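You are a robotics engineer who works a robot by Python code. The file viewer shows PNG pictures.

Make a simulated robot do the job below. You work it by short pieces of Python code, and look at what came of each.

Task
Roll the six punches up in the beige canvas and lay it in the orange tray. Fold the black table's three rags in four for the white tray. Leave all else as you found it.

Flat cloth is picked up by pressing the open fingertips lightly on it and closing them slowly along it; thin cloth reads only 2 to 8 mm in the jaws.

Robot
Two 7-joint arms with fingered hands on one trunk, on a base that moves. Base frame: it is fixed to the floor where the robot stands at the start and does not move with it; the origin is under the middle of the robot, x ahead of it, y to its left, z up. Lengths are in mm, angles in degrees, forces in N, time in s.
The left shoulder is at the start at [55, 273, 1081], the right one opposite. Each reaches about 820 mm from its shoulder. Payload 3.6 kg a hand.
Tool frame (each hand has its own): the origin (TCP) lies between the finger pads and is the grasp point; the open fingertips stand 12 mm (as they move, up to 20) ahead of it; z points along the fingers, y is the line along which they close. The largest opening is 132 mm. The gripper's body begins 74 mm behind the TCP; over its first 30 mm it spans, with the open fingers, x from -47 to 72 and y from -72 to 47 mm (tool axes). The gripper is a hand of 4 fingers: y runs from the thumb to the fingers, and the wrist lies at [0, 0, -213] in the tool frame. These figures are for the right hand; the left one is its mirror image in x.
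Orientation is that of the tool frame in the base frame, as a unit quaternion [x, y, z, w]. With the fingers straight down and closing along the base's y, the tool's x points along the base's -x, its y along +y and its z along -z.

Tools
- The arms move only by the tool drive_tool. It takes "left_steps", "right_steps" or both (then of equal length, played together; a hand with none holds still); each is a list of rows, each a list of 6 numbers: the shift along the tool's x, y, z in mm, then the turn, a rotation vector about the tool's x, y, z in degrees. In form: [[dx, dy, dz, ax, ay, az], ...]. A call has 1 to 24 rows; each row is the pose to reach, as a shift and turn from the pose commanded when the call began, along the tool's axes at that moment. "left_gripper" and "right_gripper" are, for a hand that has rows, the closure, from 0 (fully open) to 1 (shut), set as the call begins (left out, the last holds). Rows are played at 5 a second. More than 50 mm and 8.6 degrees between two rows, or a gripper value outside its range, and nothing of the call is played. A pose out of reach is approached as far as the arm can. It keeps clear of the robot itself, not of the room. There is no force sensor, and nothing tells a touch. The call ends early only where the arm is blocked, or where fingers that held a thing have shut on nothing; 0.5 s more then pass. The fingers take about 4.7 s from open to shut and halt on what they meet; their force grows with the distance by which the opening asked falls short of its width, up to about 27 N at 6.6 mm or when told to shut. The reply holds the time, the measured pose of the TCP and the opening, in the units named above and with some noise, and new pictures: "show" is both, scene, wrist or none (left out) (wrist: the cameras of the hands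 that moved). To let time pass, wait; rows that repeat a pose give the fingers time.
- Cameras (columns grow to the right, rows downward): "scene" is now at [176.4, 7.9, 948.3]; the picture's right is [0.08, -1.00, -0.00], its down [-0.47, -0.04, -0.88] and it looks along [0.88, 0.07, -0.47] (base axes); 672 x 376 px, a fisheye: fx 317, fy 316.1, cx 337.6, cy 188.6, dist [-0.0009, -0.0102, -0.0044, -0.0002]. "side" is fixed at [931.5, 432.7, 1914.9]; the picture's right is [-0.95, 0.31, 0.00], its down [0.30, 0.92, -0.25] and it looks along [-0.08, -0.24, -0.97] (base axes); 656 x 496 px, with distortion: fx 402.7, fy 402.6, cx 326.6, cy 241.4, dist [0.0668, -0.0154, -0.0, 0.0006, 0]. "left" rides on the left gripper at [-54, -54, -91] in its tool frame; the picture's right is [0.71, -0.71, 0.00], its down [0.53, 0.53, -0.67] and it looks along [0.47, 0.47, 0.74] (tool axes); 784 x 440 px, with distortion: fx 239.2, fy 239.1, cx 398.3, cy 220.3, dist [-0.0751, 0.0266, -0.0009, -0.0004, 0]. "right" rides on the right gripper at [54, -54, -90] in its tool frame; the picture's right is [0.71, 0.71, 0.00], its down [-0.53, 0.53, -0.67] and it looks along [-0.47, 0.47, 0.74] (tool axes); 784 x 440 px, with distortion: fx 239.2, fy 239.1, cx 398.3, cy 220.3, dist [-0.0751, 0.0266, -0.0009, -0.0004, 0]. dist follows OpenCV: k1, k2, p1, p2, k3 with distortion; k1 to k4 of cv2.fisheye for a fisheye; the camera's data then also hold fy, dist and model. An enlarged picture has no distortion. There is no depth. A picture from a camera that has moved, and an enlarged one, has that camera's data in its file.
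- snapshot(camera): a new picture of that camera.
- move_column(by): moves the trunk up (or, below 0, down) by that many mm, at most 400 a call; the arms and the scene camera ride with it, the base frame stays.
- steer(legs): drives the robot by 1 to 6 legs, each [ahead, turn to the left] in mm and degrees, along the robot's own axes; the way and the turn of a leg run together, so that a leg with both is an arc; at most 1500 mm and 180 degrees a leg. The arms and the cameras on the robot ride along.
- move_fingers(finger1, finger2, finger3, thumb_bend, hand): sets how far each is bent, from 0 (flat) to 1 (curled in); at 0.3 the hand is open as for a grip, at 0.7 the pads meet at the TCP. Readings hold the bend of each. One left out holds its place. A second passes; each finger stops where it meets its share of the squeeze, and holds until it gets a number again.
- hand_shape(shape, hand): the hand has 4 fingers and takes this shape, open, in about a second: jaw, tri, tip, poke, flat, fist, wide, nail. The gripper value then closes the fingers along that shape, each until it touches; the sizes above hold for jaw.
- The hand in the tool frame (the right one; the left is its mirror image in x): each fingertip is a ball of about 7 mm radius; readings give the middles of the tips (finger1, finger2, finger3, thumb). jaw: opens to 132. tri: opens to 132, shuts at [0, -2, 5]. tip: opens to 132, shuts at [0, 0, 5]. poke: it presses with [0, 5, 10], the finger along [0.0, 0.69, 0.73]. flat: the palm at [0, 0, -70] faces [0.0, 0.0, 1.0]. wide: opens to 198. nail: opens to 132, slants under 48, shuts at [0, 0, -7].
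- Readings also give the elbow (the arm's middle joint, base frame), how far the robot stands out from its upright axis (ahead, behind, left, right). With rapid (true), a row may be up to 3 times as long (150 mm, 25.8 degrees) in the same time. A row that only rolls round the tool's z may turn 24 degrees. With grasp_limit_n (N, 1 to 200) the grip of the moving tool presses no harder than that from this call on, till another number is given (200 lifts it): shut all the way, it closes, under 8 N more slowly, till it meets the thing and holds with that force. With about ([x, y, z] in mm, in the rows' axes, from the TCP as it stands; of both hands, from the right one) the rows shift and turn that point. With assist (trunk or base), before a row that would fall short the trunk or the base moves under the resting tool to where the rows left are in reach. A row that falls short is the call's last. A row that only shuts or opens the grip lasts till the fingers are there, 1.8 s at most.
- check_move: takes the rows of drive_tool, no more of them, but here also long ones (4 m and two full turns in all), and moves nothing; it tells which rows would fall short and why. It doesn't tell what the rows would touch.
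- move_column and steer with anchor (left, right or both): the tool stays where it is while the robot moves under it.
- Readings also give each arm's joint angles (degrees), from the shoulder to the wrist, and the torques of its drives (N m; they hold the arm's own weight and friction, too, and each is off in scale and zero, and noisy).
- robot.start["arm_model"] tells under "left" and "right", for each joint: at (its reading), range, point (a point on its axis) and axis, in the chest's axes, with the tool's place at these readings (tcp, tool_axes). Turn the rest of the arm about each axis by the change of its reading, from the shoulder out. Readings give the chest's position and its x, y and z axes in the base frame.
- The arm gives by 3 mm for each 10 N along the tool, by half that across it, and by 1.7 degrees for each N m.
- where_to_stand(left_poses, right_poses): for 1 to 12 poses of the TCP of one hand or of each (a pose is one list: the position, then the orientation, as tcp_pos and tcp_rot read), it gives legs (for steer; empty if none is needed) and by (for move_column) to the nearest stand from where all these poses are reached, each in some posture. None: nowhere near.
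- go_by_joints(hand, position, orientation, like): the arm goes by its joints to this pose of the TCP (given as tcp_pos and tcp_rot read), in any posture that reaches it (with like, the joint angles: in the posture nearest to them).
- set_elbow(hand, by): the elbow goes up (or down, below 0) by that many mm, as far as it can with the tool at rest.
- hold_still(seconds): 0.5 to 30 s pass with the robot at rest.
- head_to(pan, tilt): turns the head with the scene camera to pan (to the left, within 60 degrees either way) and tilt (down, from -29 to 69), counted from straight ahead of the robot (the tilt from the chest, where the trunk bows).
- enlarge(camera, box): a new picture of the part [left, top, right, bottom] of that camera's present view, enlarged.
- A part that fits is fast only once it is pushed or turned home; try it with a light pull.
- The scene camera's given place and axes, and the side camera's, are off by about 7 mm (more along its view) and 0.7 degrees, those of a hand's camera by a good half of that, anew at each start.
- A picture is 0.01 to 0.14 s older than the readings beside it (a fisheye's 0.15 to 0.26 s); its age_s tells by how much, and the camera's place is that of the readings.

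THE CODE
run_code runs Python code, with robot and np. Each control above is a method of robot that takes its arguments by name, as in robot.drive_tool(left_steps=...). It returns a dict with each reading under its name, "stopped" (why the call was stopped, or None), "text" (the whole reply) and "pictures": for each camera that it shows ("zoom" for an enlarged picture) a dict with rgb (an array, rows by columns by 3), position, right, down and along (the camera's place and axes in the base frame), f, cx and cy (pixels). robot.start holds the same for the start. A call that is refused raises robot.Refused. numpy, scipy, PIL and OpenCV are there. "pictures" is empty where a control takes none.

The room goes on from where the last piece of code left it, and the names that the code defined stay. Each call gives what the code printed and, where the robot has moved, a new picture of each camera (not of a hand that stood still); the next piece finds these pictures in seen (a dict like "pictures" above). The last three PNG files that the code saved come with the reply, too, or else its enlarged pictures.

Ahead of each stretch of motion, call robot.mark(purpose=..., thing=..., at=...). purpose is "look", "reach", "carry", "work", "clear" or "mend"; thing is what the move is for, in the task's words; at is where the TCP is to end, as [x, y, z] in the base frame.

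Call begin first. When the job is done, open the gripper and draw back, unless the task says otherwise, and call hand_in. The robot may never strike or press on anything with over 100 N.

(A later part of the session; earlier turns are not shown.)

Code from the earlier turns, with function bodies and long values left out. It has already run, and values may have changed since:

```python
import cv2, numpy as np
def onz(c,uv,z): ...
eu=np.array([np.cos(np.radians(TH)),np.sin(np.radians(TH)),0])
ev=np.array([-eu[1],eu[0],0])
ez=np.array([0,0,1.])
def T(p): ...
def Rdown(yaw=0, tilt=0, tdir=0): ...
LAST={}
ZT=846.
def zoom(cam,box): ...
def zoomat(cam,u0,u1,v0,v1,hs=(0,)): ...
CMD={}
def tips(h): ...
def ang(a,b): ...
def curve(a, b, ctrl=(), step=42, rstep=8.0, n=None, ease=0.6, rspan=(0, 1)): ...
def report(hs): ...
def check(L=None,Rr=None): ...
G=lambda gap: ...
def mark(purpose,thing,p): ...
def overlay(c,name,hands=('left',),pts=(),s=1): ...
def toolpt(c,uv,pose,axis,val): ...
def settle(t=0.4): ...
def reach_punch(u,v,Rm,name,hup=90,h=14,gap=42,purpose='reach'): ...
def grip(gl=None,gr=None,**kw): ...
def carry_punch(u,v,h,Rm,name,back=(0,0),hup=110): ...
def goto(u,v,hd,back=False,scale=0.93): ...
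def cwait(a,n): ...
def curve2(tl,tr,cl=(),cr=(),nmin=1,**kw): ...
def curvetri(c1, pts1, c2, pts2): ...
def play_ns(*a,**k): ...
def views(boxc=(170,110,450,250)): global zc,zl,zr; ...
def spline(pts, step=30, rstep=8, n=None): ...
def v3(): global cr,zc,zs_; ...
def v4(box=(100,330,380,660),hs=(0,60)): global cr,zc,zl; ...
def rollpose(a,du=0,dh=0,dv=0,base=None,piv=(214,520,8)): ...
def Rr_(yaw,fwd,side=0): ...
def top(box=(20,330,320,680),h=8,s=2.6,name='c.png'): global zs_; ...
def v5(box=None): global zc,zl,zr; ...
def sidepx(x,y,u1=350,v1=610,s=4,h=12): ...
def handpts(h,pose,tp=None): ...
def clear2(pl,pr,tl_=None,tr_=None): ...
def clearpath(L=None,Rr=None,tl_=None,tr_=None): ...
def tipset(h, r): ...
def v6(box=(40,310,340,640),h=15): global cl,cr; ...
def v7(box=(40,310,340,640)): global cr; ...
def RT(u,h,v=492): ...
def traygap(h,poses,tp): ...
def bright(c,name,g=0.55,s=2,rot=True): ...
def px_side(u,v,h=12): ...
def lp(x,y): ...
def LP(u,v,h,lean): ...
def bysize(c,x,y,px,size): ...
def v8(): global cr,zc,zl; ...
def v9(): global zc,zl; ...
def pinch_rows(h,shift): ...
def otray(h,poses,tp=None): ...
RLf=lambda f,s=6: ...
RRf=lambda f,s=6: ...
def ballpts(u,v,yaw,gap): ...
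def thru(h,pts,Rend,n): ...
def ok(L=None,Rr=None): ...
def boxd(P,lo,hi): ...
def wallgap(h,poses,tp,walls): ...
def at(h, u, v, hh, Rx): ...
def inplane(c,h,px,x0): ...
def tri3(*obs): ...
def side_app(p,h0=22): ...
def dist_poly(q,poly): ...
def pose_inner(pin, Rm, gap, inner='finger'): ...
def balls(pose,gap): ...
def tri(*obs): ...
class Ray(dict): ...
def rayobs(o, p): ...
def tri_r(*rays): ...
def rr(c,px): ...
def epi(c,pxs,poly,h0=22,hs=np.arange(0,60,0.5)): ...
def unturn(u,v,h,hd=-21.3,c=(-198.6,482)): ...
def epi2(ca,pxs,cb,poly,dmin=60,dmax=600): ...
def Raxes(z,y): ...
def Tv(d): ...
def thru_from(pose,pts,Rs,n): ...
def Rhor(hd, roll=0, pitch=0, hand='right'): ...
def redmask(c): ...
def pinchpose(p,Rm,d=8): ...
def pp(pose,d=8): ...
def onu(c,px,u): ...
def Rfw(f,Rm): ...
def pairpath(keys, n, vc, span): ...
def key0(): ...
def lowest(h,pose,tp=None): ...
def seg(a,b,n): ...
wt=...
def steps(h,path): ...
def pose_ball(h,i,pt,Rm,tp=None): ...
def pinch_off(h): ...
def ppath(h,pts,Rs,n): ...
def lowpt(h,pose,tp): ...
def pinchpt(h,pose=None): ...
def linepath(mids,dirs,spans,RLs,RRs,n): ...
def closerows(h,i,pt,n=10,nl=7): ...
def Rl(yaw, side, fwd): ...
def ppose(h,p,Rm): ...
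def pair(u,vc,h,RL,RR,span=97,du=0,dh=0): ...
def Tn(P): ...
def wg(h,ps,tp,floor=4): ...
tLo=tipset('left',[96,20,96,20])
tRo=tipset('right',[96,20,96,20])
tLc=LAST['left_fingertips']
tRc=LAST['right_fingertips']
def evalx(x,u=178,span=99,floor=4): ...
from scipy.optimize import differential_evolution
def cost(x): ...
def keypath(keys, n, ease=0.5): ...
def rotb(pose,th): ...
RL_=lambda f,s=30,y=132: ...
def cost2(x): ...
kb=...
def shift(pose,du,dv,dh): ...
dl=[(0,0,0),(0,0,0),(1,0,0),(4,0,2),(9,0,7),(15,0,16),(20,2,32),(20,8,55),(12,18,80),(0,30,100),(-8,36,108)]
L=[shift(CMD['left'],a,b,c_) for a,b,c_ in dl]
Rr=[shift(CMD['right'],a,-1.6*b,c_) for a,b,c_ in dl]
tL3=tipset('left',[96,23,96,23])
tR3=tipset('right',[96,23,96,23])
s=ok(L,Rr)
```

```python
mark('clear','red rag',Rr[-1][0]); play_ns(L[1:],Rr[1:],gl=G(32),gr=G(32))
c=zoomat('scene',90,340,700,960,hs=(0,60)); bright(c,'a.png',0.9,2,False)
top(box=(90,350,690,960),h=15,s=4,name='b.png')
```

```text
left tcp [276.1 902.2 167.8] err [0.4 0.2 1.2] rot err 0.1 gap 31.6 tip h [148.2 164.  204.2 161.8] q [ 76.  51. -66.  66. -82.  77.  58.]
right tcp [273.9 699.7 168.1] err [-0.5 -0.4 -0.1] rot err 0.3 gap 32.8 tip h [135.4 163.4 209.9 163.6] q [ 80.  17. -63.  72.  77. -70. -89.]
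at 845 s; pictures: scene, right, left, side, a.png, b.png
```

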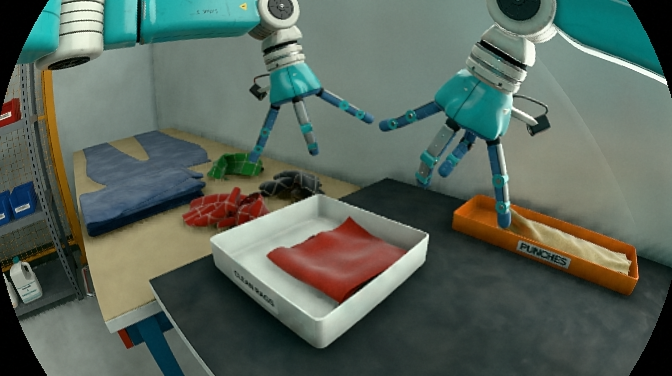

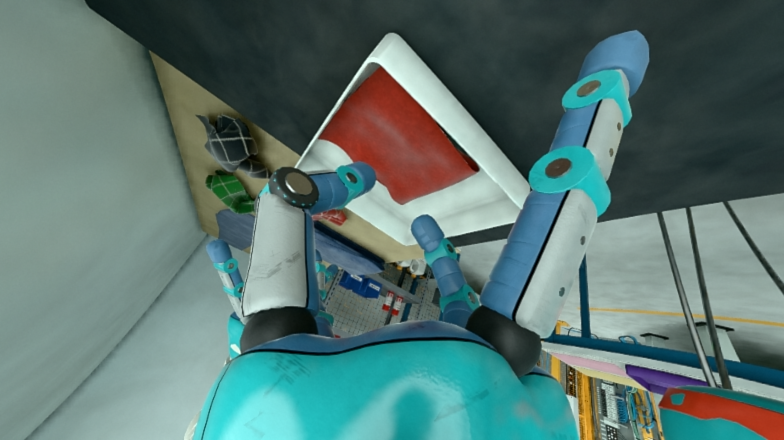

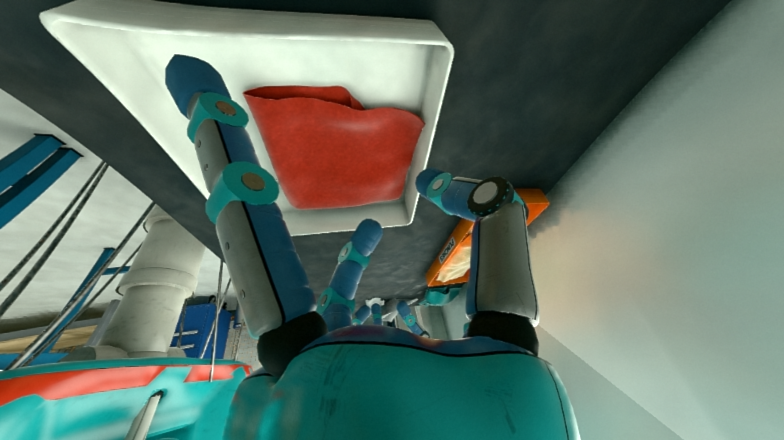

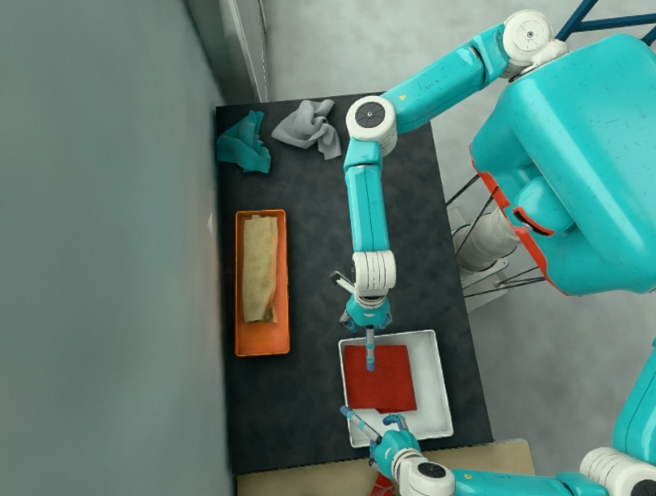

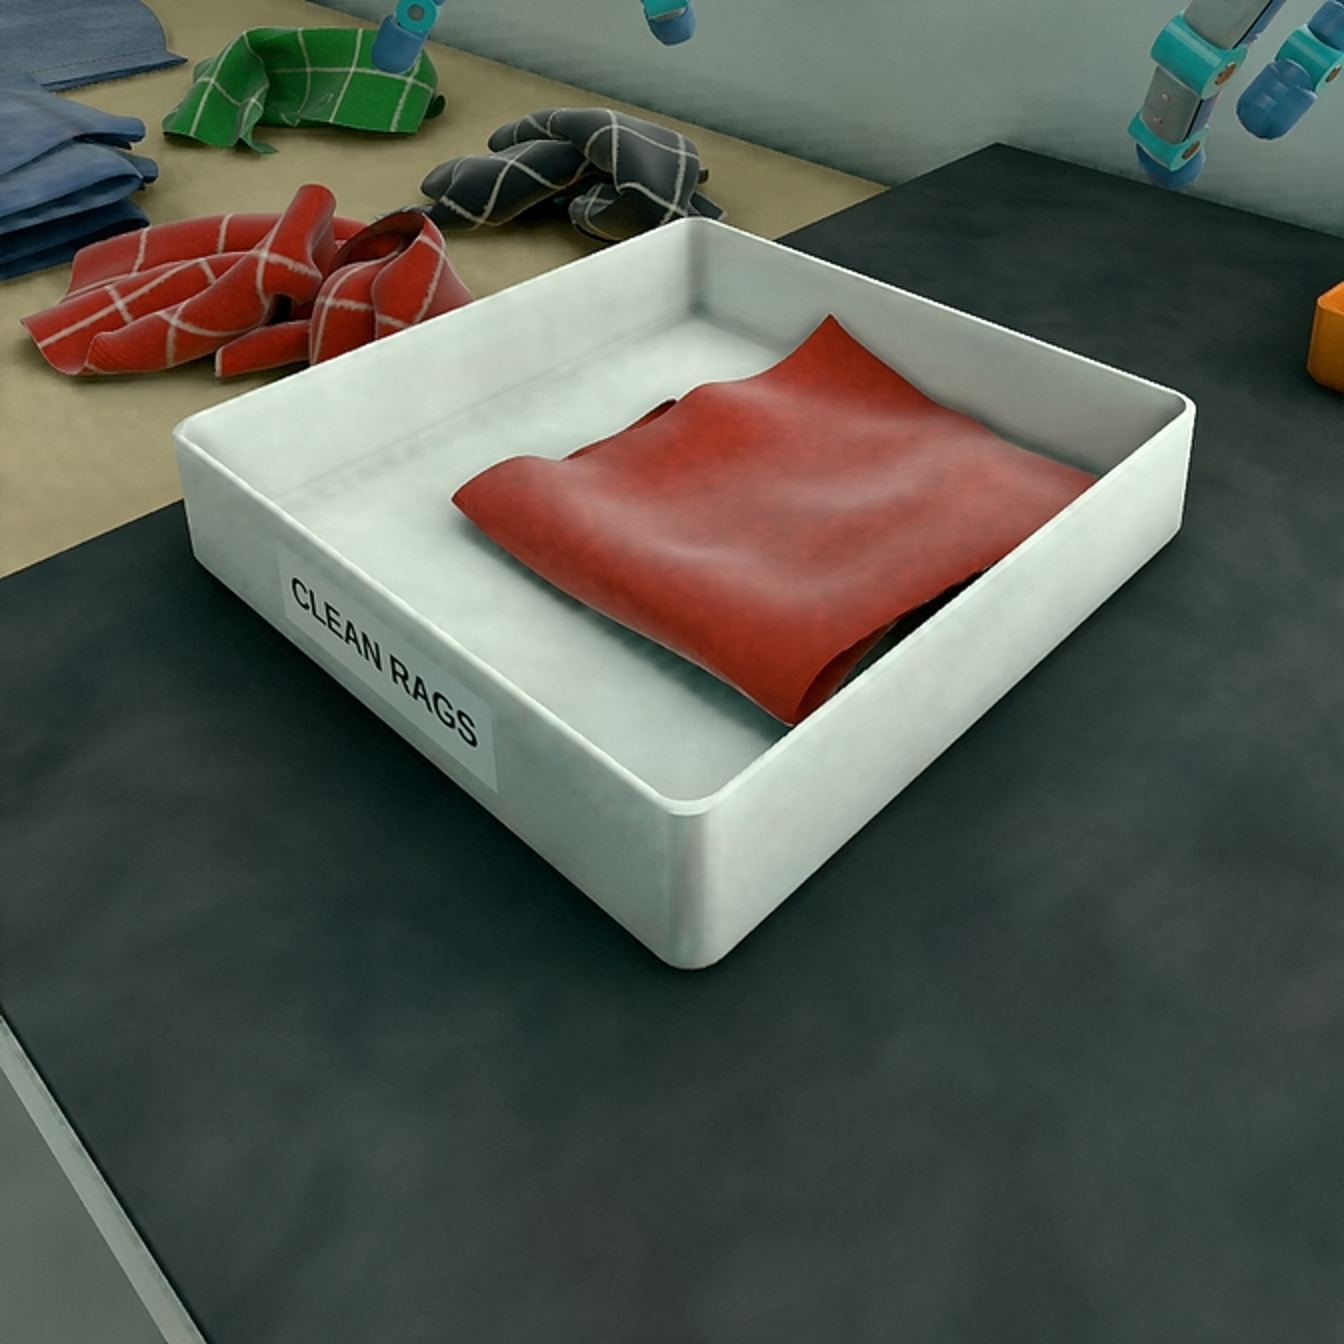

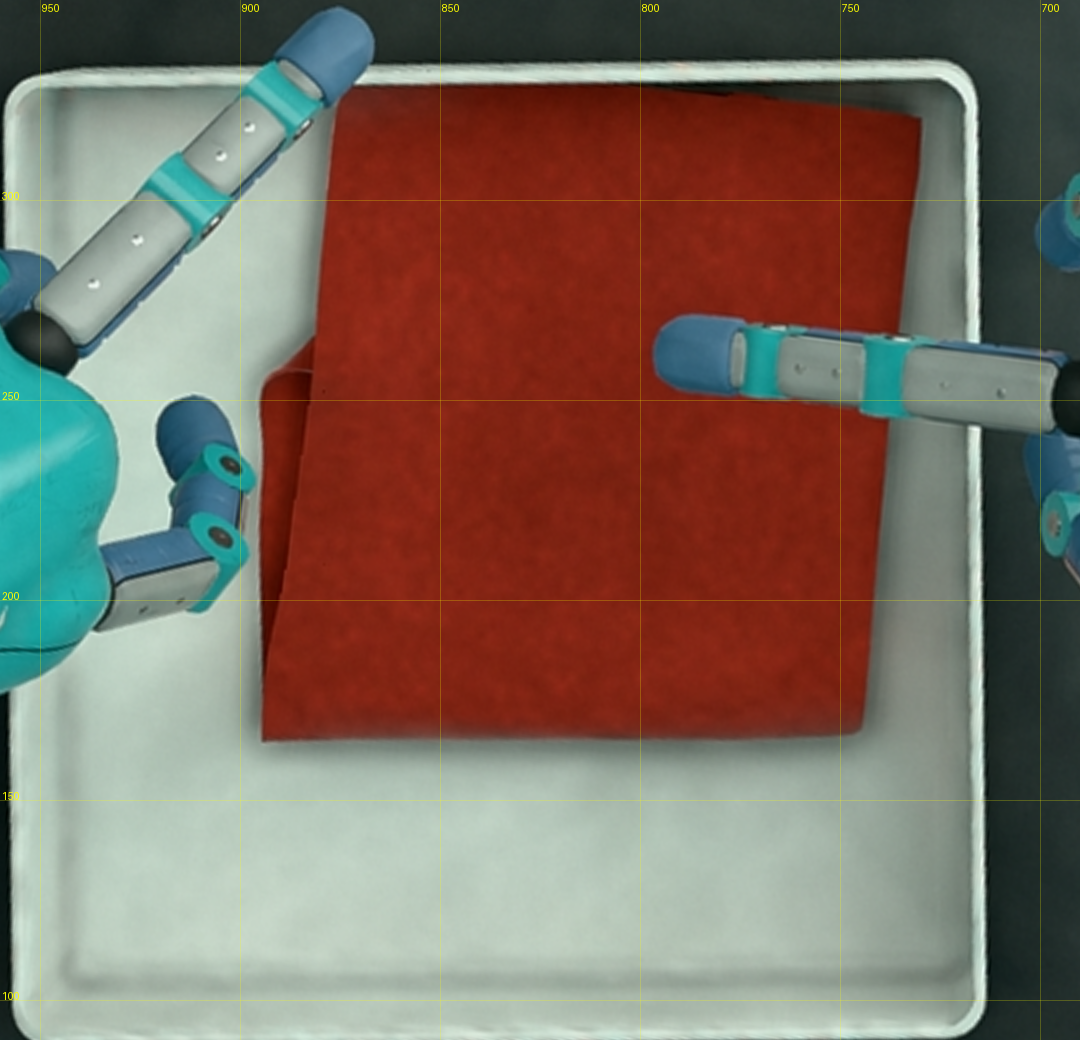

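```python
zl=zoom('left',[235,60,435,160]); bright(zl,'a.png',0.8,2,False)
zh=zoomat('scene',200,330,860,920,hs=(0,40)); bright(zh,'b.png',0.8,2,False)
zs=zoomat('side',220,330,850,920,hs=(0,30)); bright(zs,'c.png',0.7,2,False)
print(T(zl['position']),T(zh['position']))
```

```text
[253.6 999.8 237.5] [-49.2 551.7 282.5]
at 845 s; pictures: a.png, b.png, c.png
```

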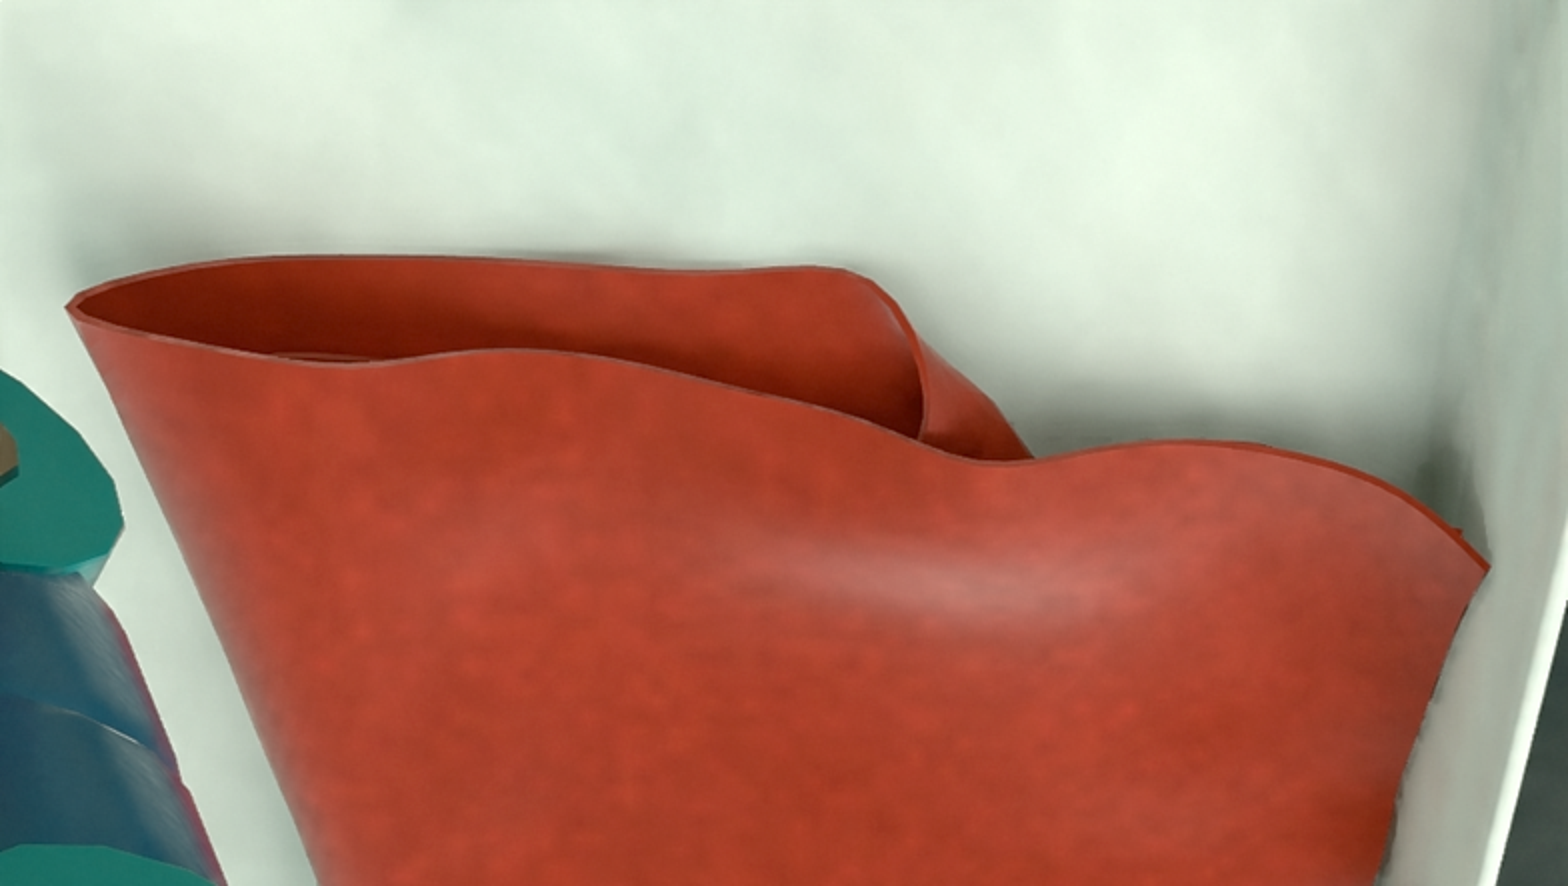

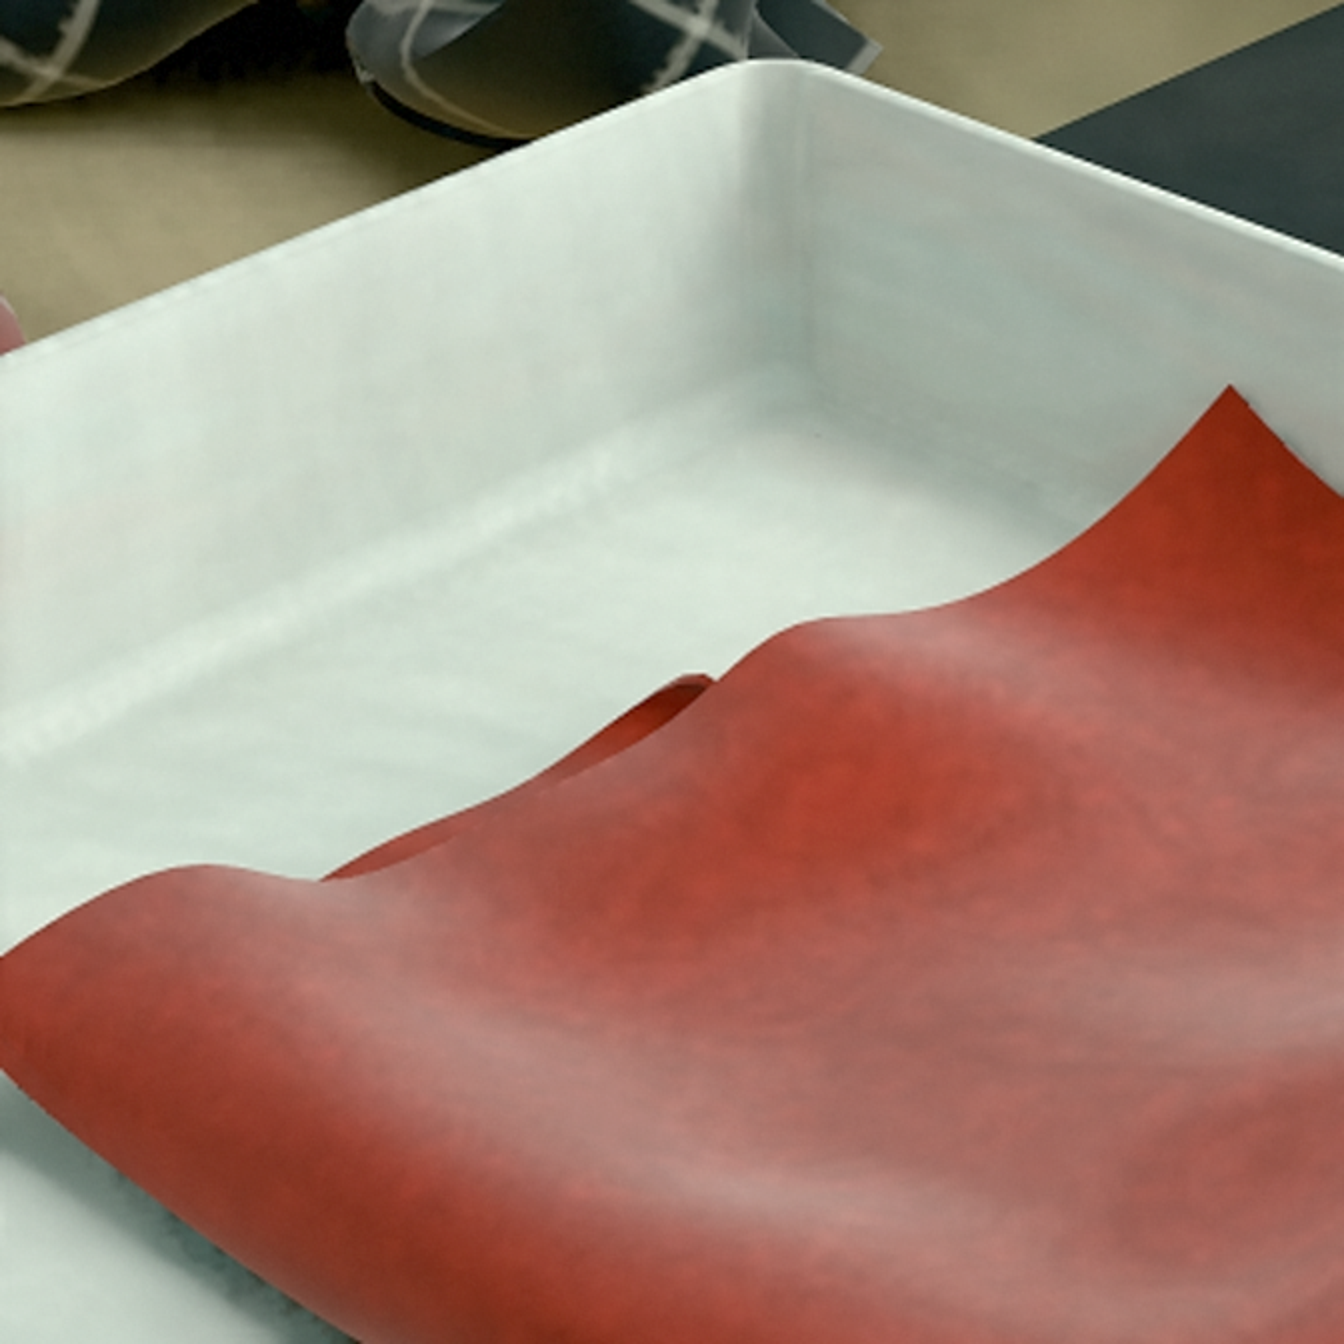

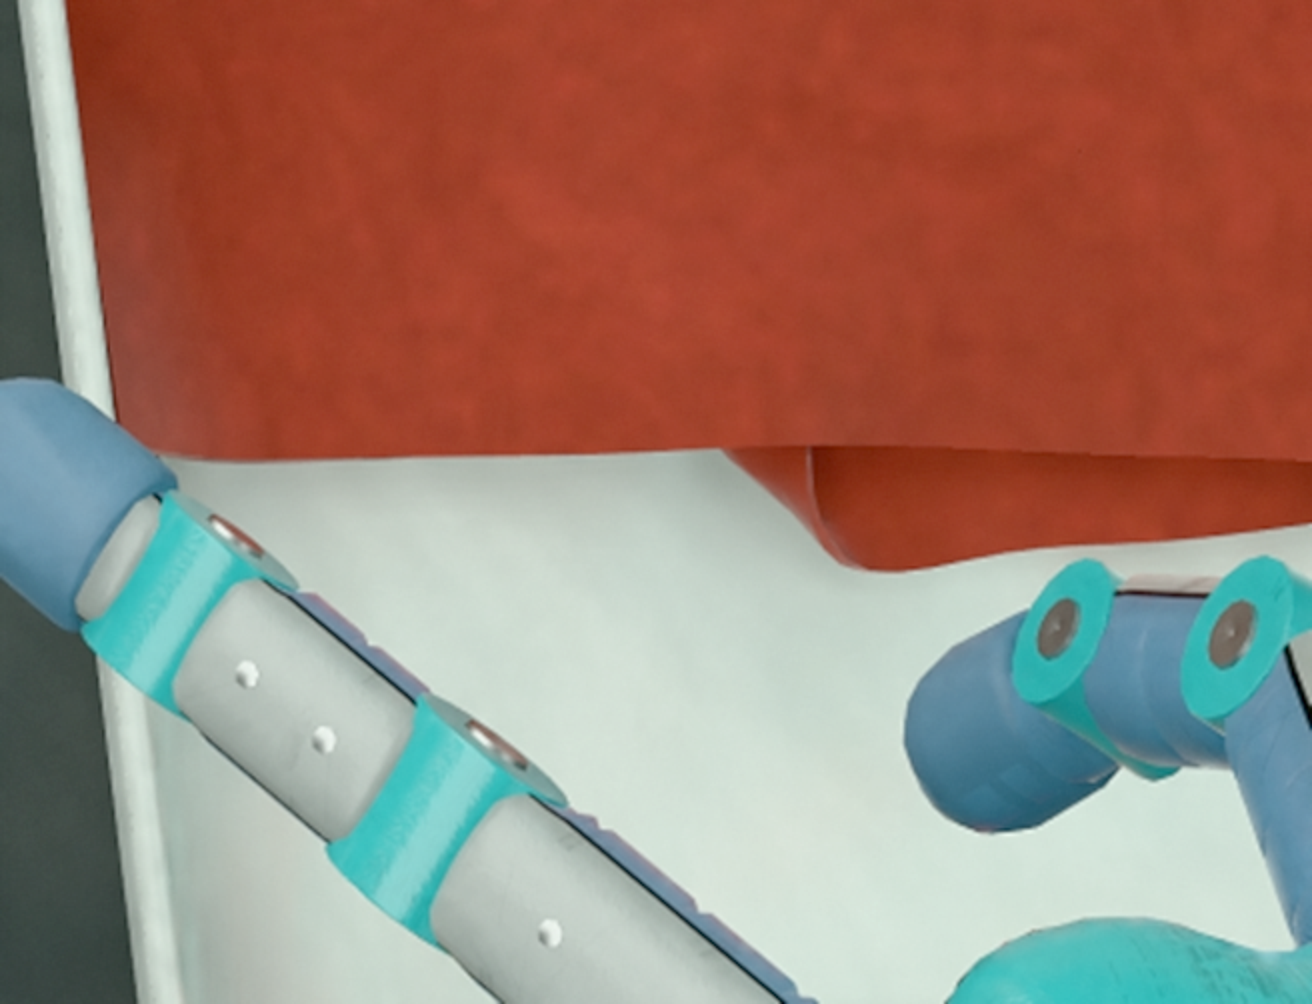

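```python
for nm,a_,b_ in (('edge under top',(920,440),(810,448)),('edge mid',(917,345),(813,510)),('outermost',(835,268),(880,570)),('nose far',(1030,455),(722,449)),('tipL',(1489,569),(118,455))):
    print(nm,tri_r(rr(zl,(a_[0]/2,a_[1]/2)),rr(zs,(b_[0]/2,b_[1]/2))))
epi2(zl,[(920/2,440/2),(922/2,380/2),(905/2,320/2),(870/2,280/2),(800/2,266/2),(600/2,266/2),(400/2,256/2)],zs,np.array([(810,440),(810,480),(815,515),(830,548),(860,568),(900,571),(1000,552),(1150,541),(1310,525)])/2,150,320)
print(tri_r(rr(zh,(700/2,676/2)),rr(zs,(820/2,530/2))), tri_r(rr(zh,(1230/2,385/2)),rr(zl,(1489/2,569/2))), tri_r(rr(zh,(700/2,676/2)),rr(zl,(900/2,315/2))))
for px in ((520,349),(700,382),(850,414),(1000,461),(1200,440)): print('top edge',[T(onz(zl,(px[0]/2,px[1]/2),ZT+h)) for h in (15,25)])
```

```text
edge under top (array([258.2, 879.8,  29.4]), [0.4, 0.4])
edge mid (array([258.3, 887. ,  21.8]), [0.0, 0.0])
outermost (array([250.7, 893.9,  18.1]), [1.0, 1.0])
nose far (array([269.2, 878.9,  31.8]), [1.4, 1.4])
tipL (array([328.7, 870.4,  41.1]), [1.4, 1.4])
(460.0, 220.0) 0.0 [257.5 888.8  45.3]
(461.0, 190.0) 0.1 [258.6 885.4  26.6]
(452.5, 160.0) 0.0 [257.3 886.3  14.8]
(435.0, 140.0) 0.2 [253.5 893.7  20.6]
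(400.0, 133.0) 0.8 [245.8 894.2  18.8]
(300.0, 133.0) 0.1 [224.1 894.3  20. ]
(200.0, 128.0) 17.0 [203.3 894.7  19.7]
(array([258.5, 888.4,  15.8]), [2.0, 2.0]) (array([328.1, 866.8,  34. ]), [2.2, 2.2]) (array([257.7, 886.6,  15.9]), [1.3, 1.3])
top edge [array([212.6, 882.3,  15. ]), array([214.4, 887.5,  25. ])]
top edge [array([232.3, 878.6,  15. ]), array([233.3, 884. ,  25. ])]
top edge [array([249.7, 874.7,  15. ]), array([249.9, 880.3,  25. ])]
top edge [array([268.1, 868.6,  15. ]), array([267.5, 874.5,  25. ])]
top edge [array([294.1, 871.6,  15. ]), array([292.3, 877.3,  25. ])]
at 845 s; pictures: none, as the robot has not moved
```

```python
for px,h in (((600,266),5.5),((800,266),7),((870,280),10),((905,320),14),((922,380),15.5),((920,440),15.5),((1030,455),12),((850,414),22),((700,382),18)): print(px,T(onz(zl,(px[0]/2,px[1]/2),ZT+h)))
for px,h in (((1000,552),5.5),((880,570),8),((813,510),14),((810,448),15.5),((722,449),12),((900,447),20)): print('side',px,T(onz(zs,(px[0]/2,px[1]/2),ZT+h)))
tp100=tipset('left',[96,57,96,57])
pts=[(235,885,45),(240,885,19),(250,885,18),(258,887,21),(266,890,28),(278,894,34),(292,899,34),(304,904,30)]
for Rm,nm in ((Rdown(105,40,15),'a'),(Rdown(105,42,0),'b'),(Rdown(95,42,15),'c')):
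    P=[pose_ball('left',1,p,Rm,tp100) for p in pts]
    print(nm,[int(min((boxd(Tn(handpts('left',p,tp100)[0])+[0,3,-4],lo,hi)-handpts('left',p,tp100)[1]).min() for lo,hi in wt)) for p in P],[np.round(T(P[2][0]+Rm.apply(t))) for t in tp100],clearpath(P,None,tp100,None)[-1],ok(P)[:60])
```

```text
(600, 266) [222.1 887.3   5.5]
(800, 266) [245.4 888.5   7. ]
(870, 280) [253.5 888.5  10. ]
(905, 320) [257.3 885.9  14. ]
(922, 380) [258.8 879.4  15.5]
(920, 440) [258.1 871.7  15.5]
(1030, 455) [272.2 867.7  12. ]
(850, 414) [249.9 878.6  22. ]
(700, 382) [232.6 880.2  18. ]
side (1000, 552) [237.5 895.8   5.5]
side (880, 570) [250.6 895.8   8. ]
side (813, 510) [257.4 888.2  14. ]
side (810, 448) [257.  882.   15.5]
side (722, 449) [265.8 881.6  12. ]
side (900, 447) [248.2 882.2  20. ]
a [48, 27, 19, 15, 18, 23, 27, 18] [array([258., 987.,  66.]), array([250., 885.,  18.]), array([308., 801.,  66.]), array([334., 908.,  91.])] 59 every row is in reach
left fingertips at the last pose, as n
b [41, 22, 21, 25, 32, 39, 30, 18] [array([263., 992.,  49.]), array([250., 885.,  18.]), array([299., 807.,  82.]), array([332., 915.,  92.])] 93 every row is in reach
left fingertips at the last pose, as n
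c [50, 31, 26, 19, 15, 13, 13, 15] [array([271., 978.,  78.]), array([250., 885.,  18.]), array([296., 789.,  55.]), array([336., 887.,  93.])] 52 every row is in reach
left fingertips at the last pose, as n
at 845 s; pictures: scene, side
```

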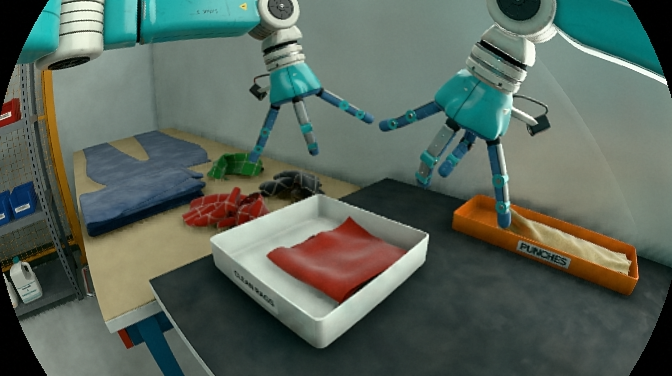

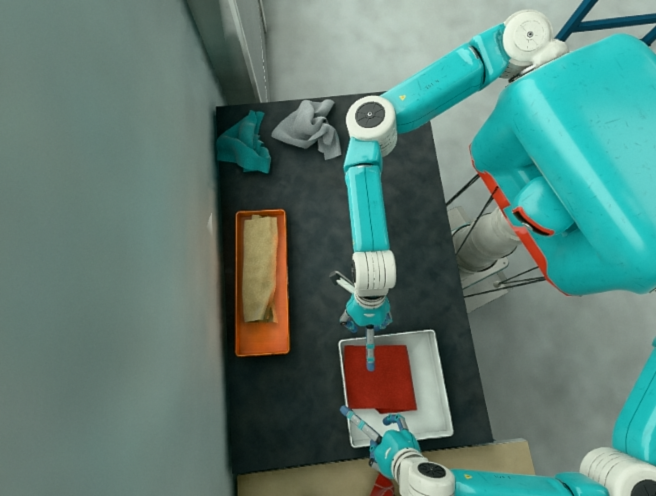

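```python
Rh=Rdown(84,42,-6)
P=[pose_ball('left',1,p,Rh,tp100) for p in pts]
print([int(min((boxd(Tn(handpts('left',p,tp100)[0])+[0,6,-4],lo,hi)-handpts('left',p,tp100)[1]).min() for lo,hi in wt)) for p in P],clearpath(P,None,tp100,None))
tgt=pose_ball('left',1,(236,884,27),Rh,tp100); c1=pose_ball('left',1,(225,890,110),Rh,tp100)
L=curve(CMD['left'],tgt,[c1[0]],n=14,rspan=(0,0.7)); print(steps('left',L),clearpath(L,None,tp100,None),[int(wg('left',p,tp100)) for p in L]); s=ok(L); print(s[:100])
if s.startswith('every') and min(clearpath(L,None,tp100,None))>15:
    mark('mend','red rag: turn out the dog-eared corner',tgt[0]); play_ns(L,gl=G(100))
    print(np.round(LAST['left_fingertips'],1),T(tips('left'))[1])
    zs=zoomat('side',200,330,840,930,hs=(0,30)); bright(zs,'c.png',0.7,2,False)
    zl=zoomat('left',225,290,865,905,hs=(5,35)); bright(zl,'a.png',0.8,2,False)
    zh=zoomat('scene',200,330,860,920,hs=(0,40)); bright(zh,'b.png',0.8,2,False)
```

```text
[46, 25, 25, 28, 36, 35, 28, 18] [83, 93, 89, 86, 82, 79, 81, 84]
(np.float64(24.6), np.float64(5.8)) [66, 56, 47, 40, 34, 32, 33, 38, 45, 53, 63, 72, 82, 90] [86, 82, 79, 75, 71, 68, 66, 63, 61, 60, 54, 47, 35, 11]
every row is in reach
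left fingertips at the last pose, as now bent (base frame): [[893.0, 703.0, 92
left tcp [274.5 880.1  70.1] err [0.1 0.2 0.9] rot err 0.4 gap 97.2 tip h [ 75.7  28.7  77.  103.5] q [  60.   59.  -74.   95. -128.   37.   38.]
[[-93.5   0.2  -7.5]
 [  0.5  56.1   5.6]
 [ 95.7  -0.1  -9.2]
 [ -0.3 -56.3   5.3]] [236.5 883.7  28.7]
at 848 s; pictures: scene, left, side, c.png, a.png, b.png
```

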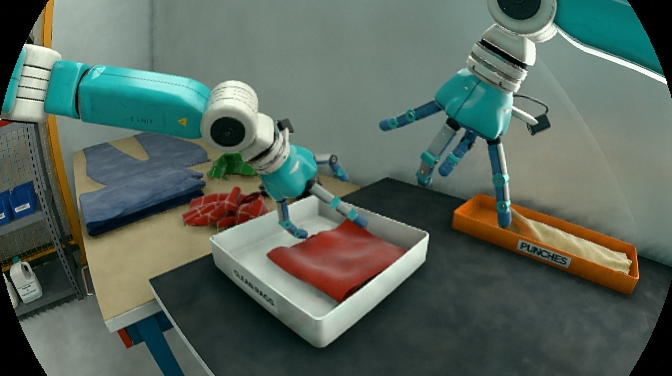

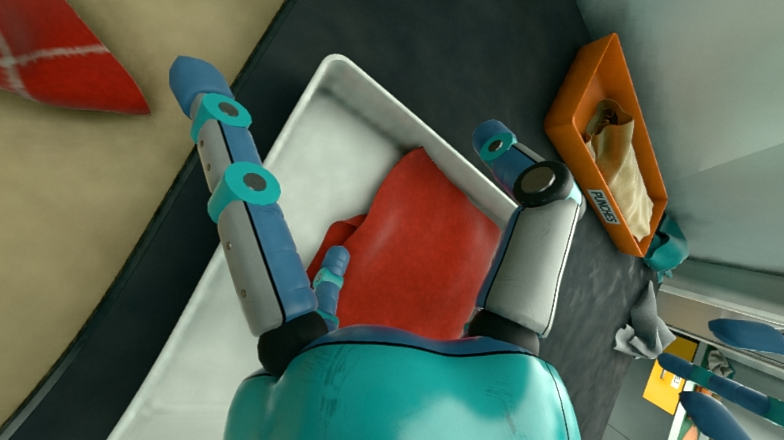

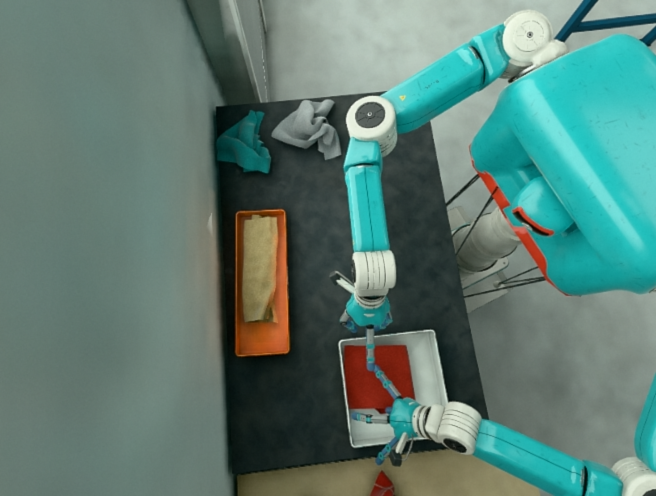

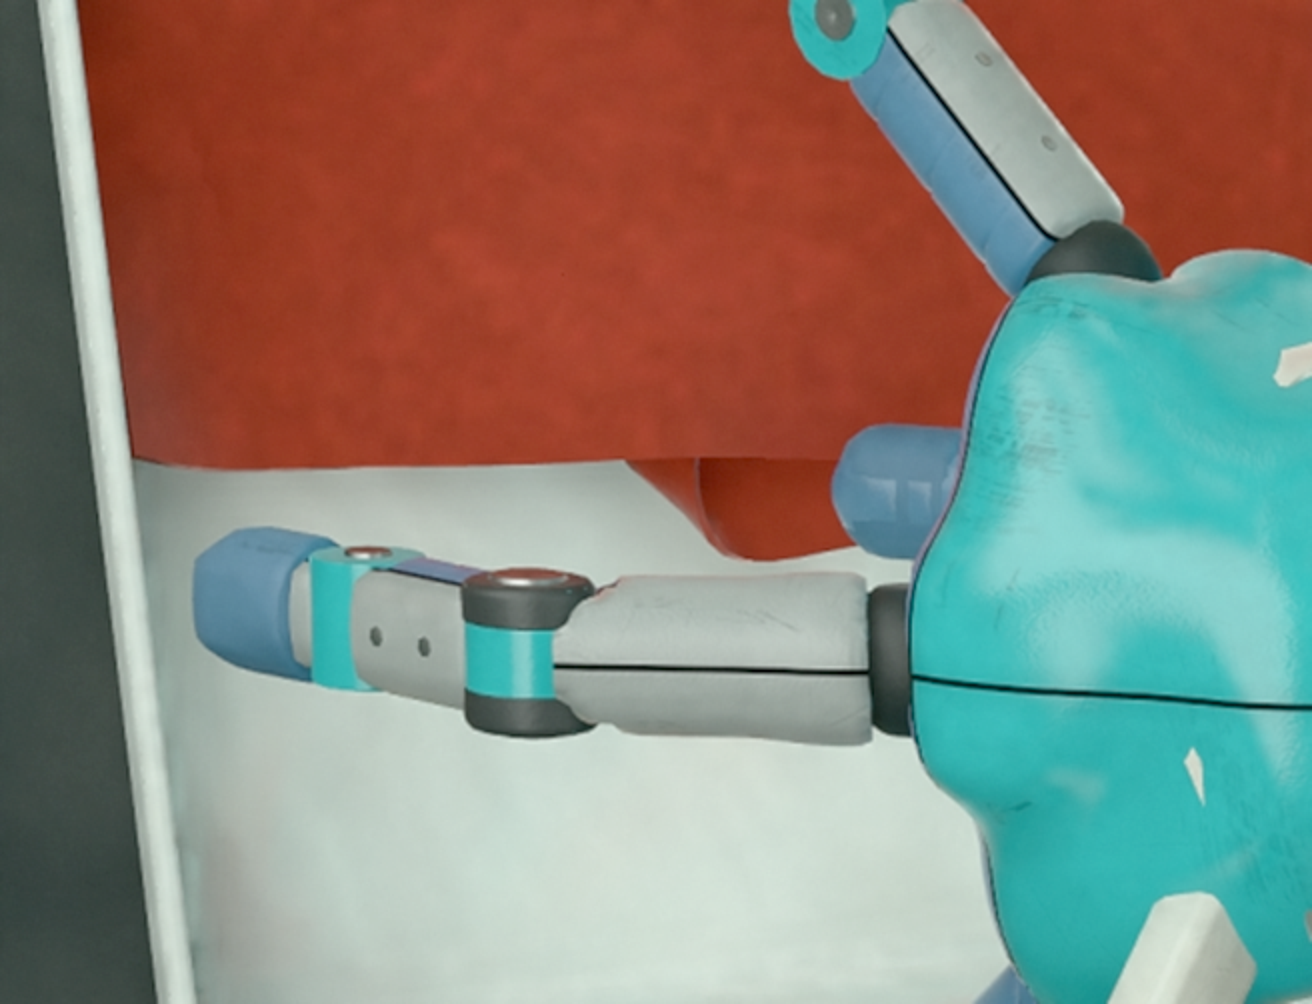

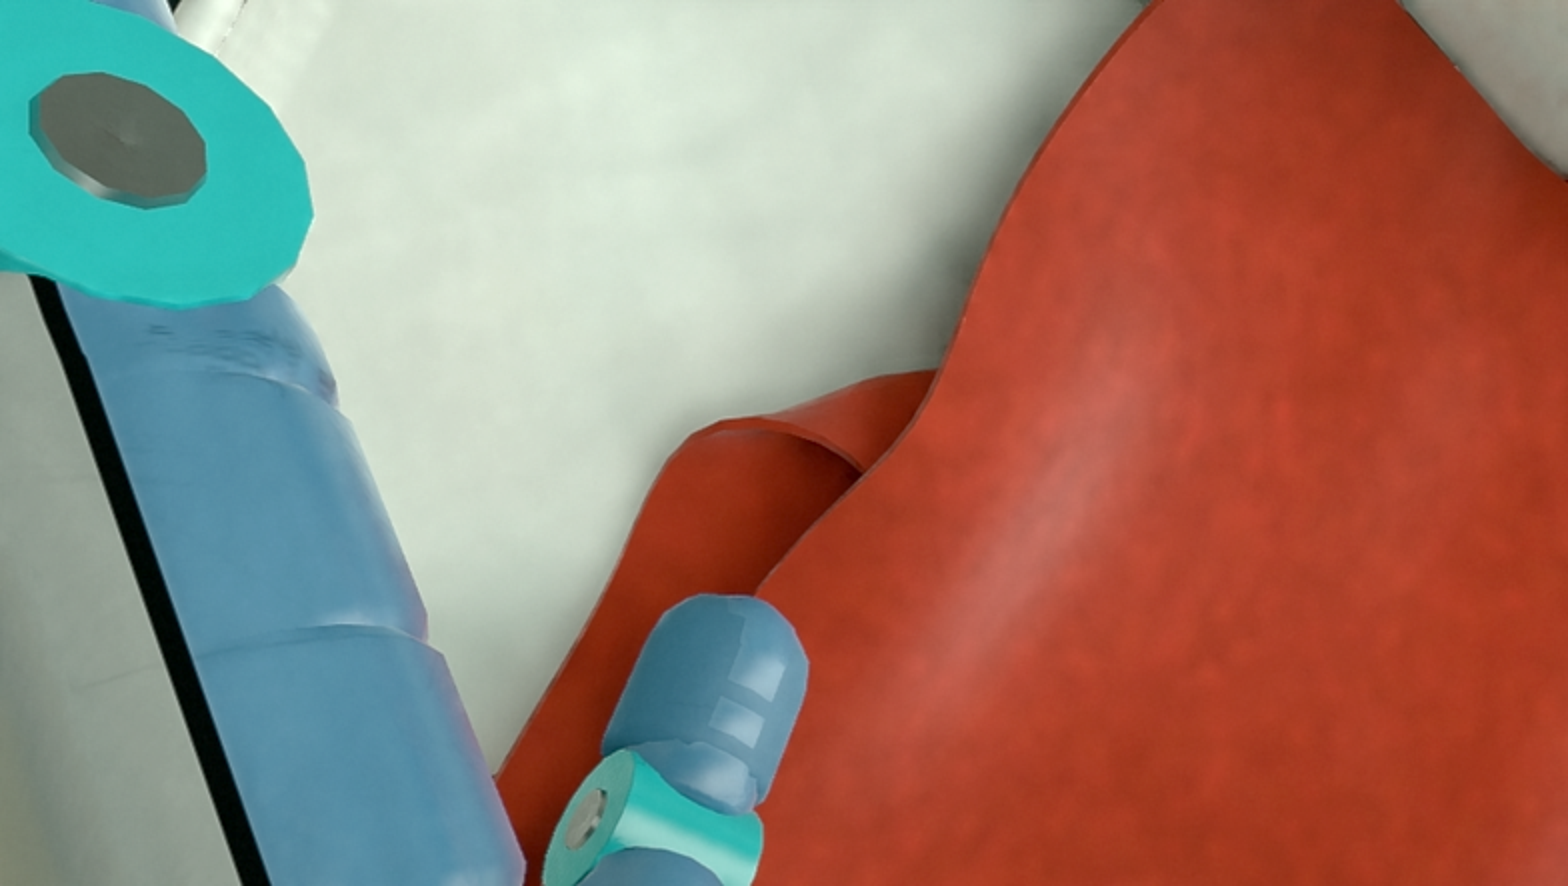

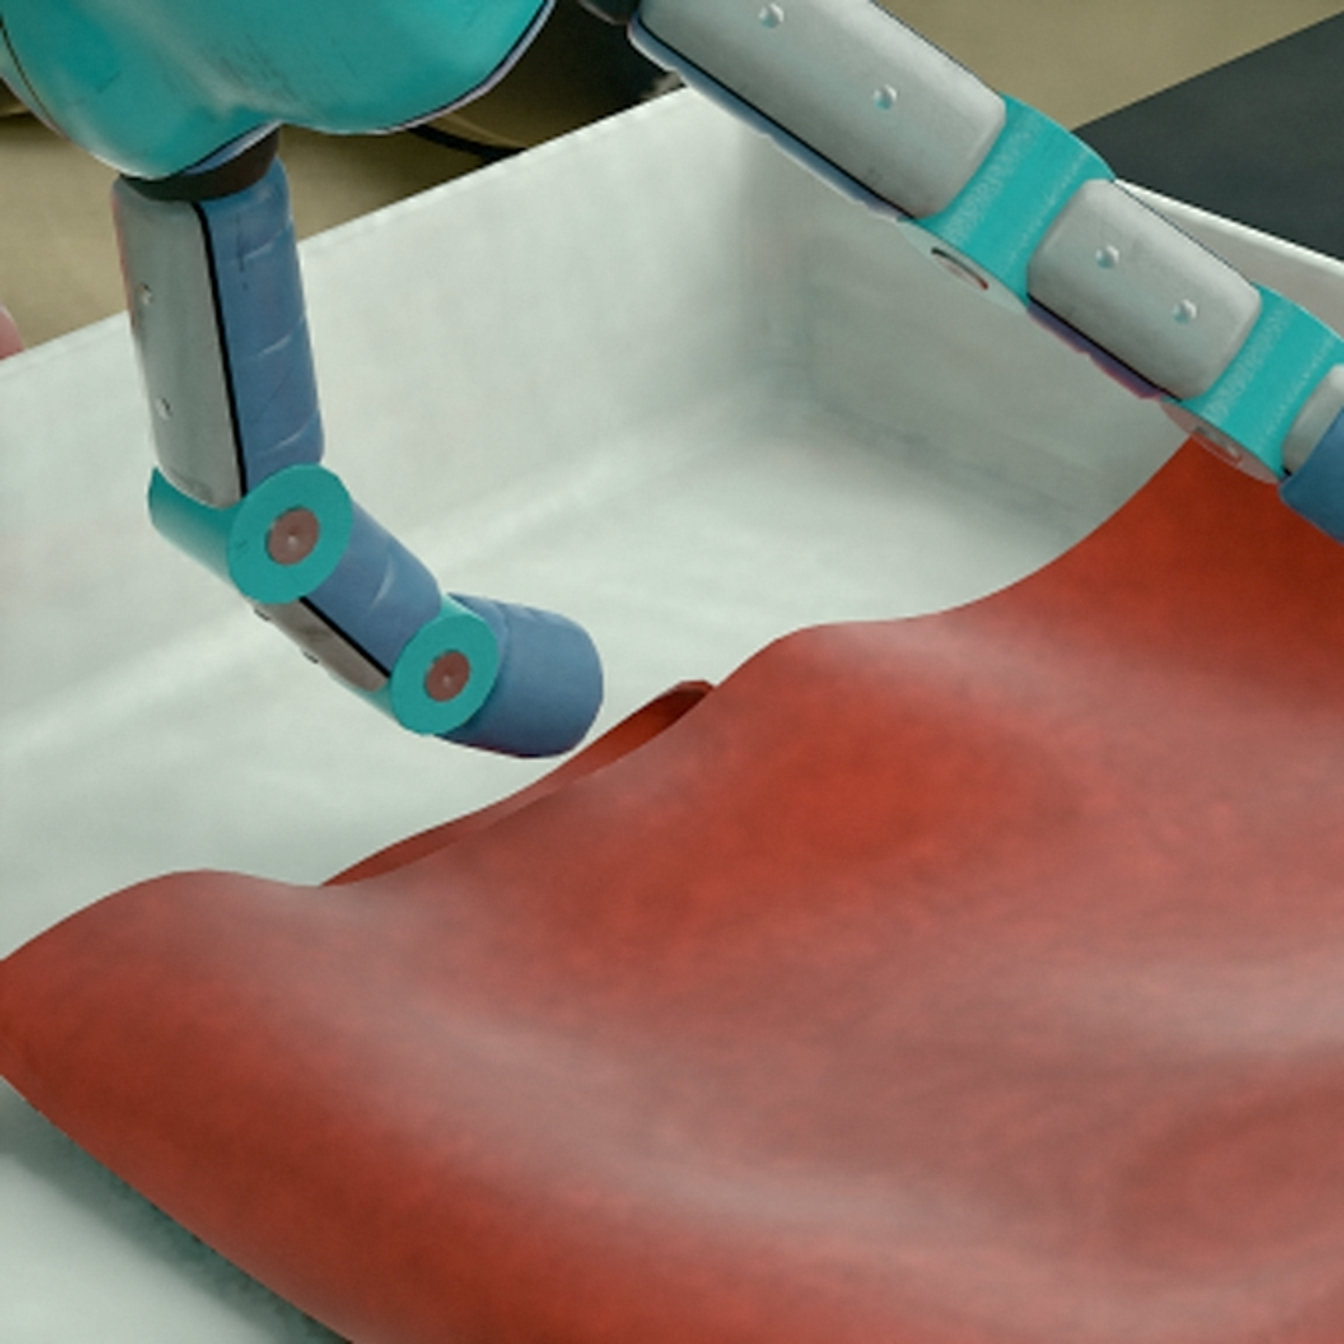

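```python
tpn=LAST['left_fingertips']
pts=[(237,888,22),(240,889,17),(244,887.5,16),(248,886,16),(252,885.5,16.5),(256,885.5,18.5),(260,886.5,22),(264,888,25.5),(269,890,28.5)]
L=[pose_ball('left',1,p,Rh,tpn) for p in pts]
play_ns(L); print(T(tips('left'))[1])
zs=zoomat('side',200,330,840,930,hs=(0,30)); bright(zs,'c.png',0.7,2,False)
zl=zoomat('left',235,310,865,915,hs=(5,35)); bright(zl,'a.png',0.8,2,False)
zh=zoomat('scene',200,330,860,920,hs=(0,40)); bright(zh,'b.png',0.8,2,False)
```

```text
left tcp [306.7 886.9  71.5] err [-0.1  0.4  1.3] rot err 0.4 gap 97.2 tip h [ 77.1  30.1  78.4 104.9] q [  62.   55.  -74.   86. -121.   36.   32.]
[268.7 890.5  30.1]
at 851 s; pictures: scene, left, side, c.png, a.png, b.png
```

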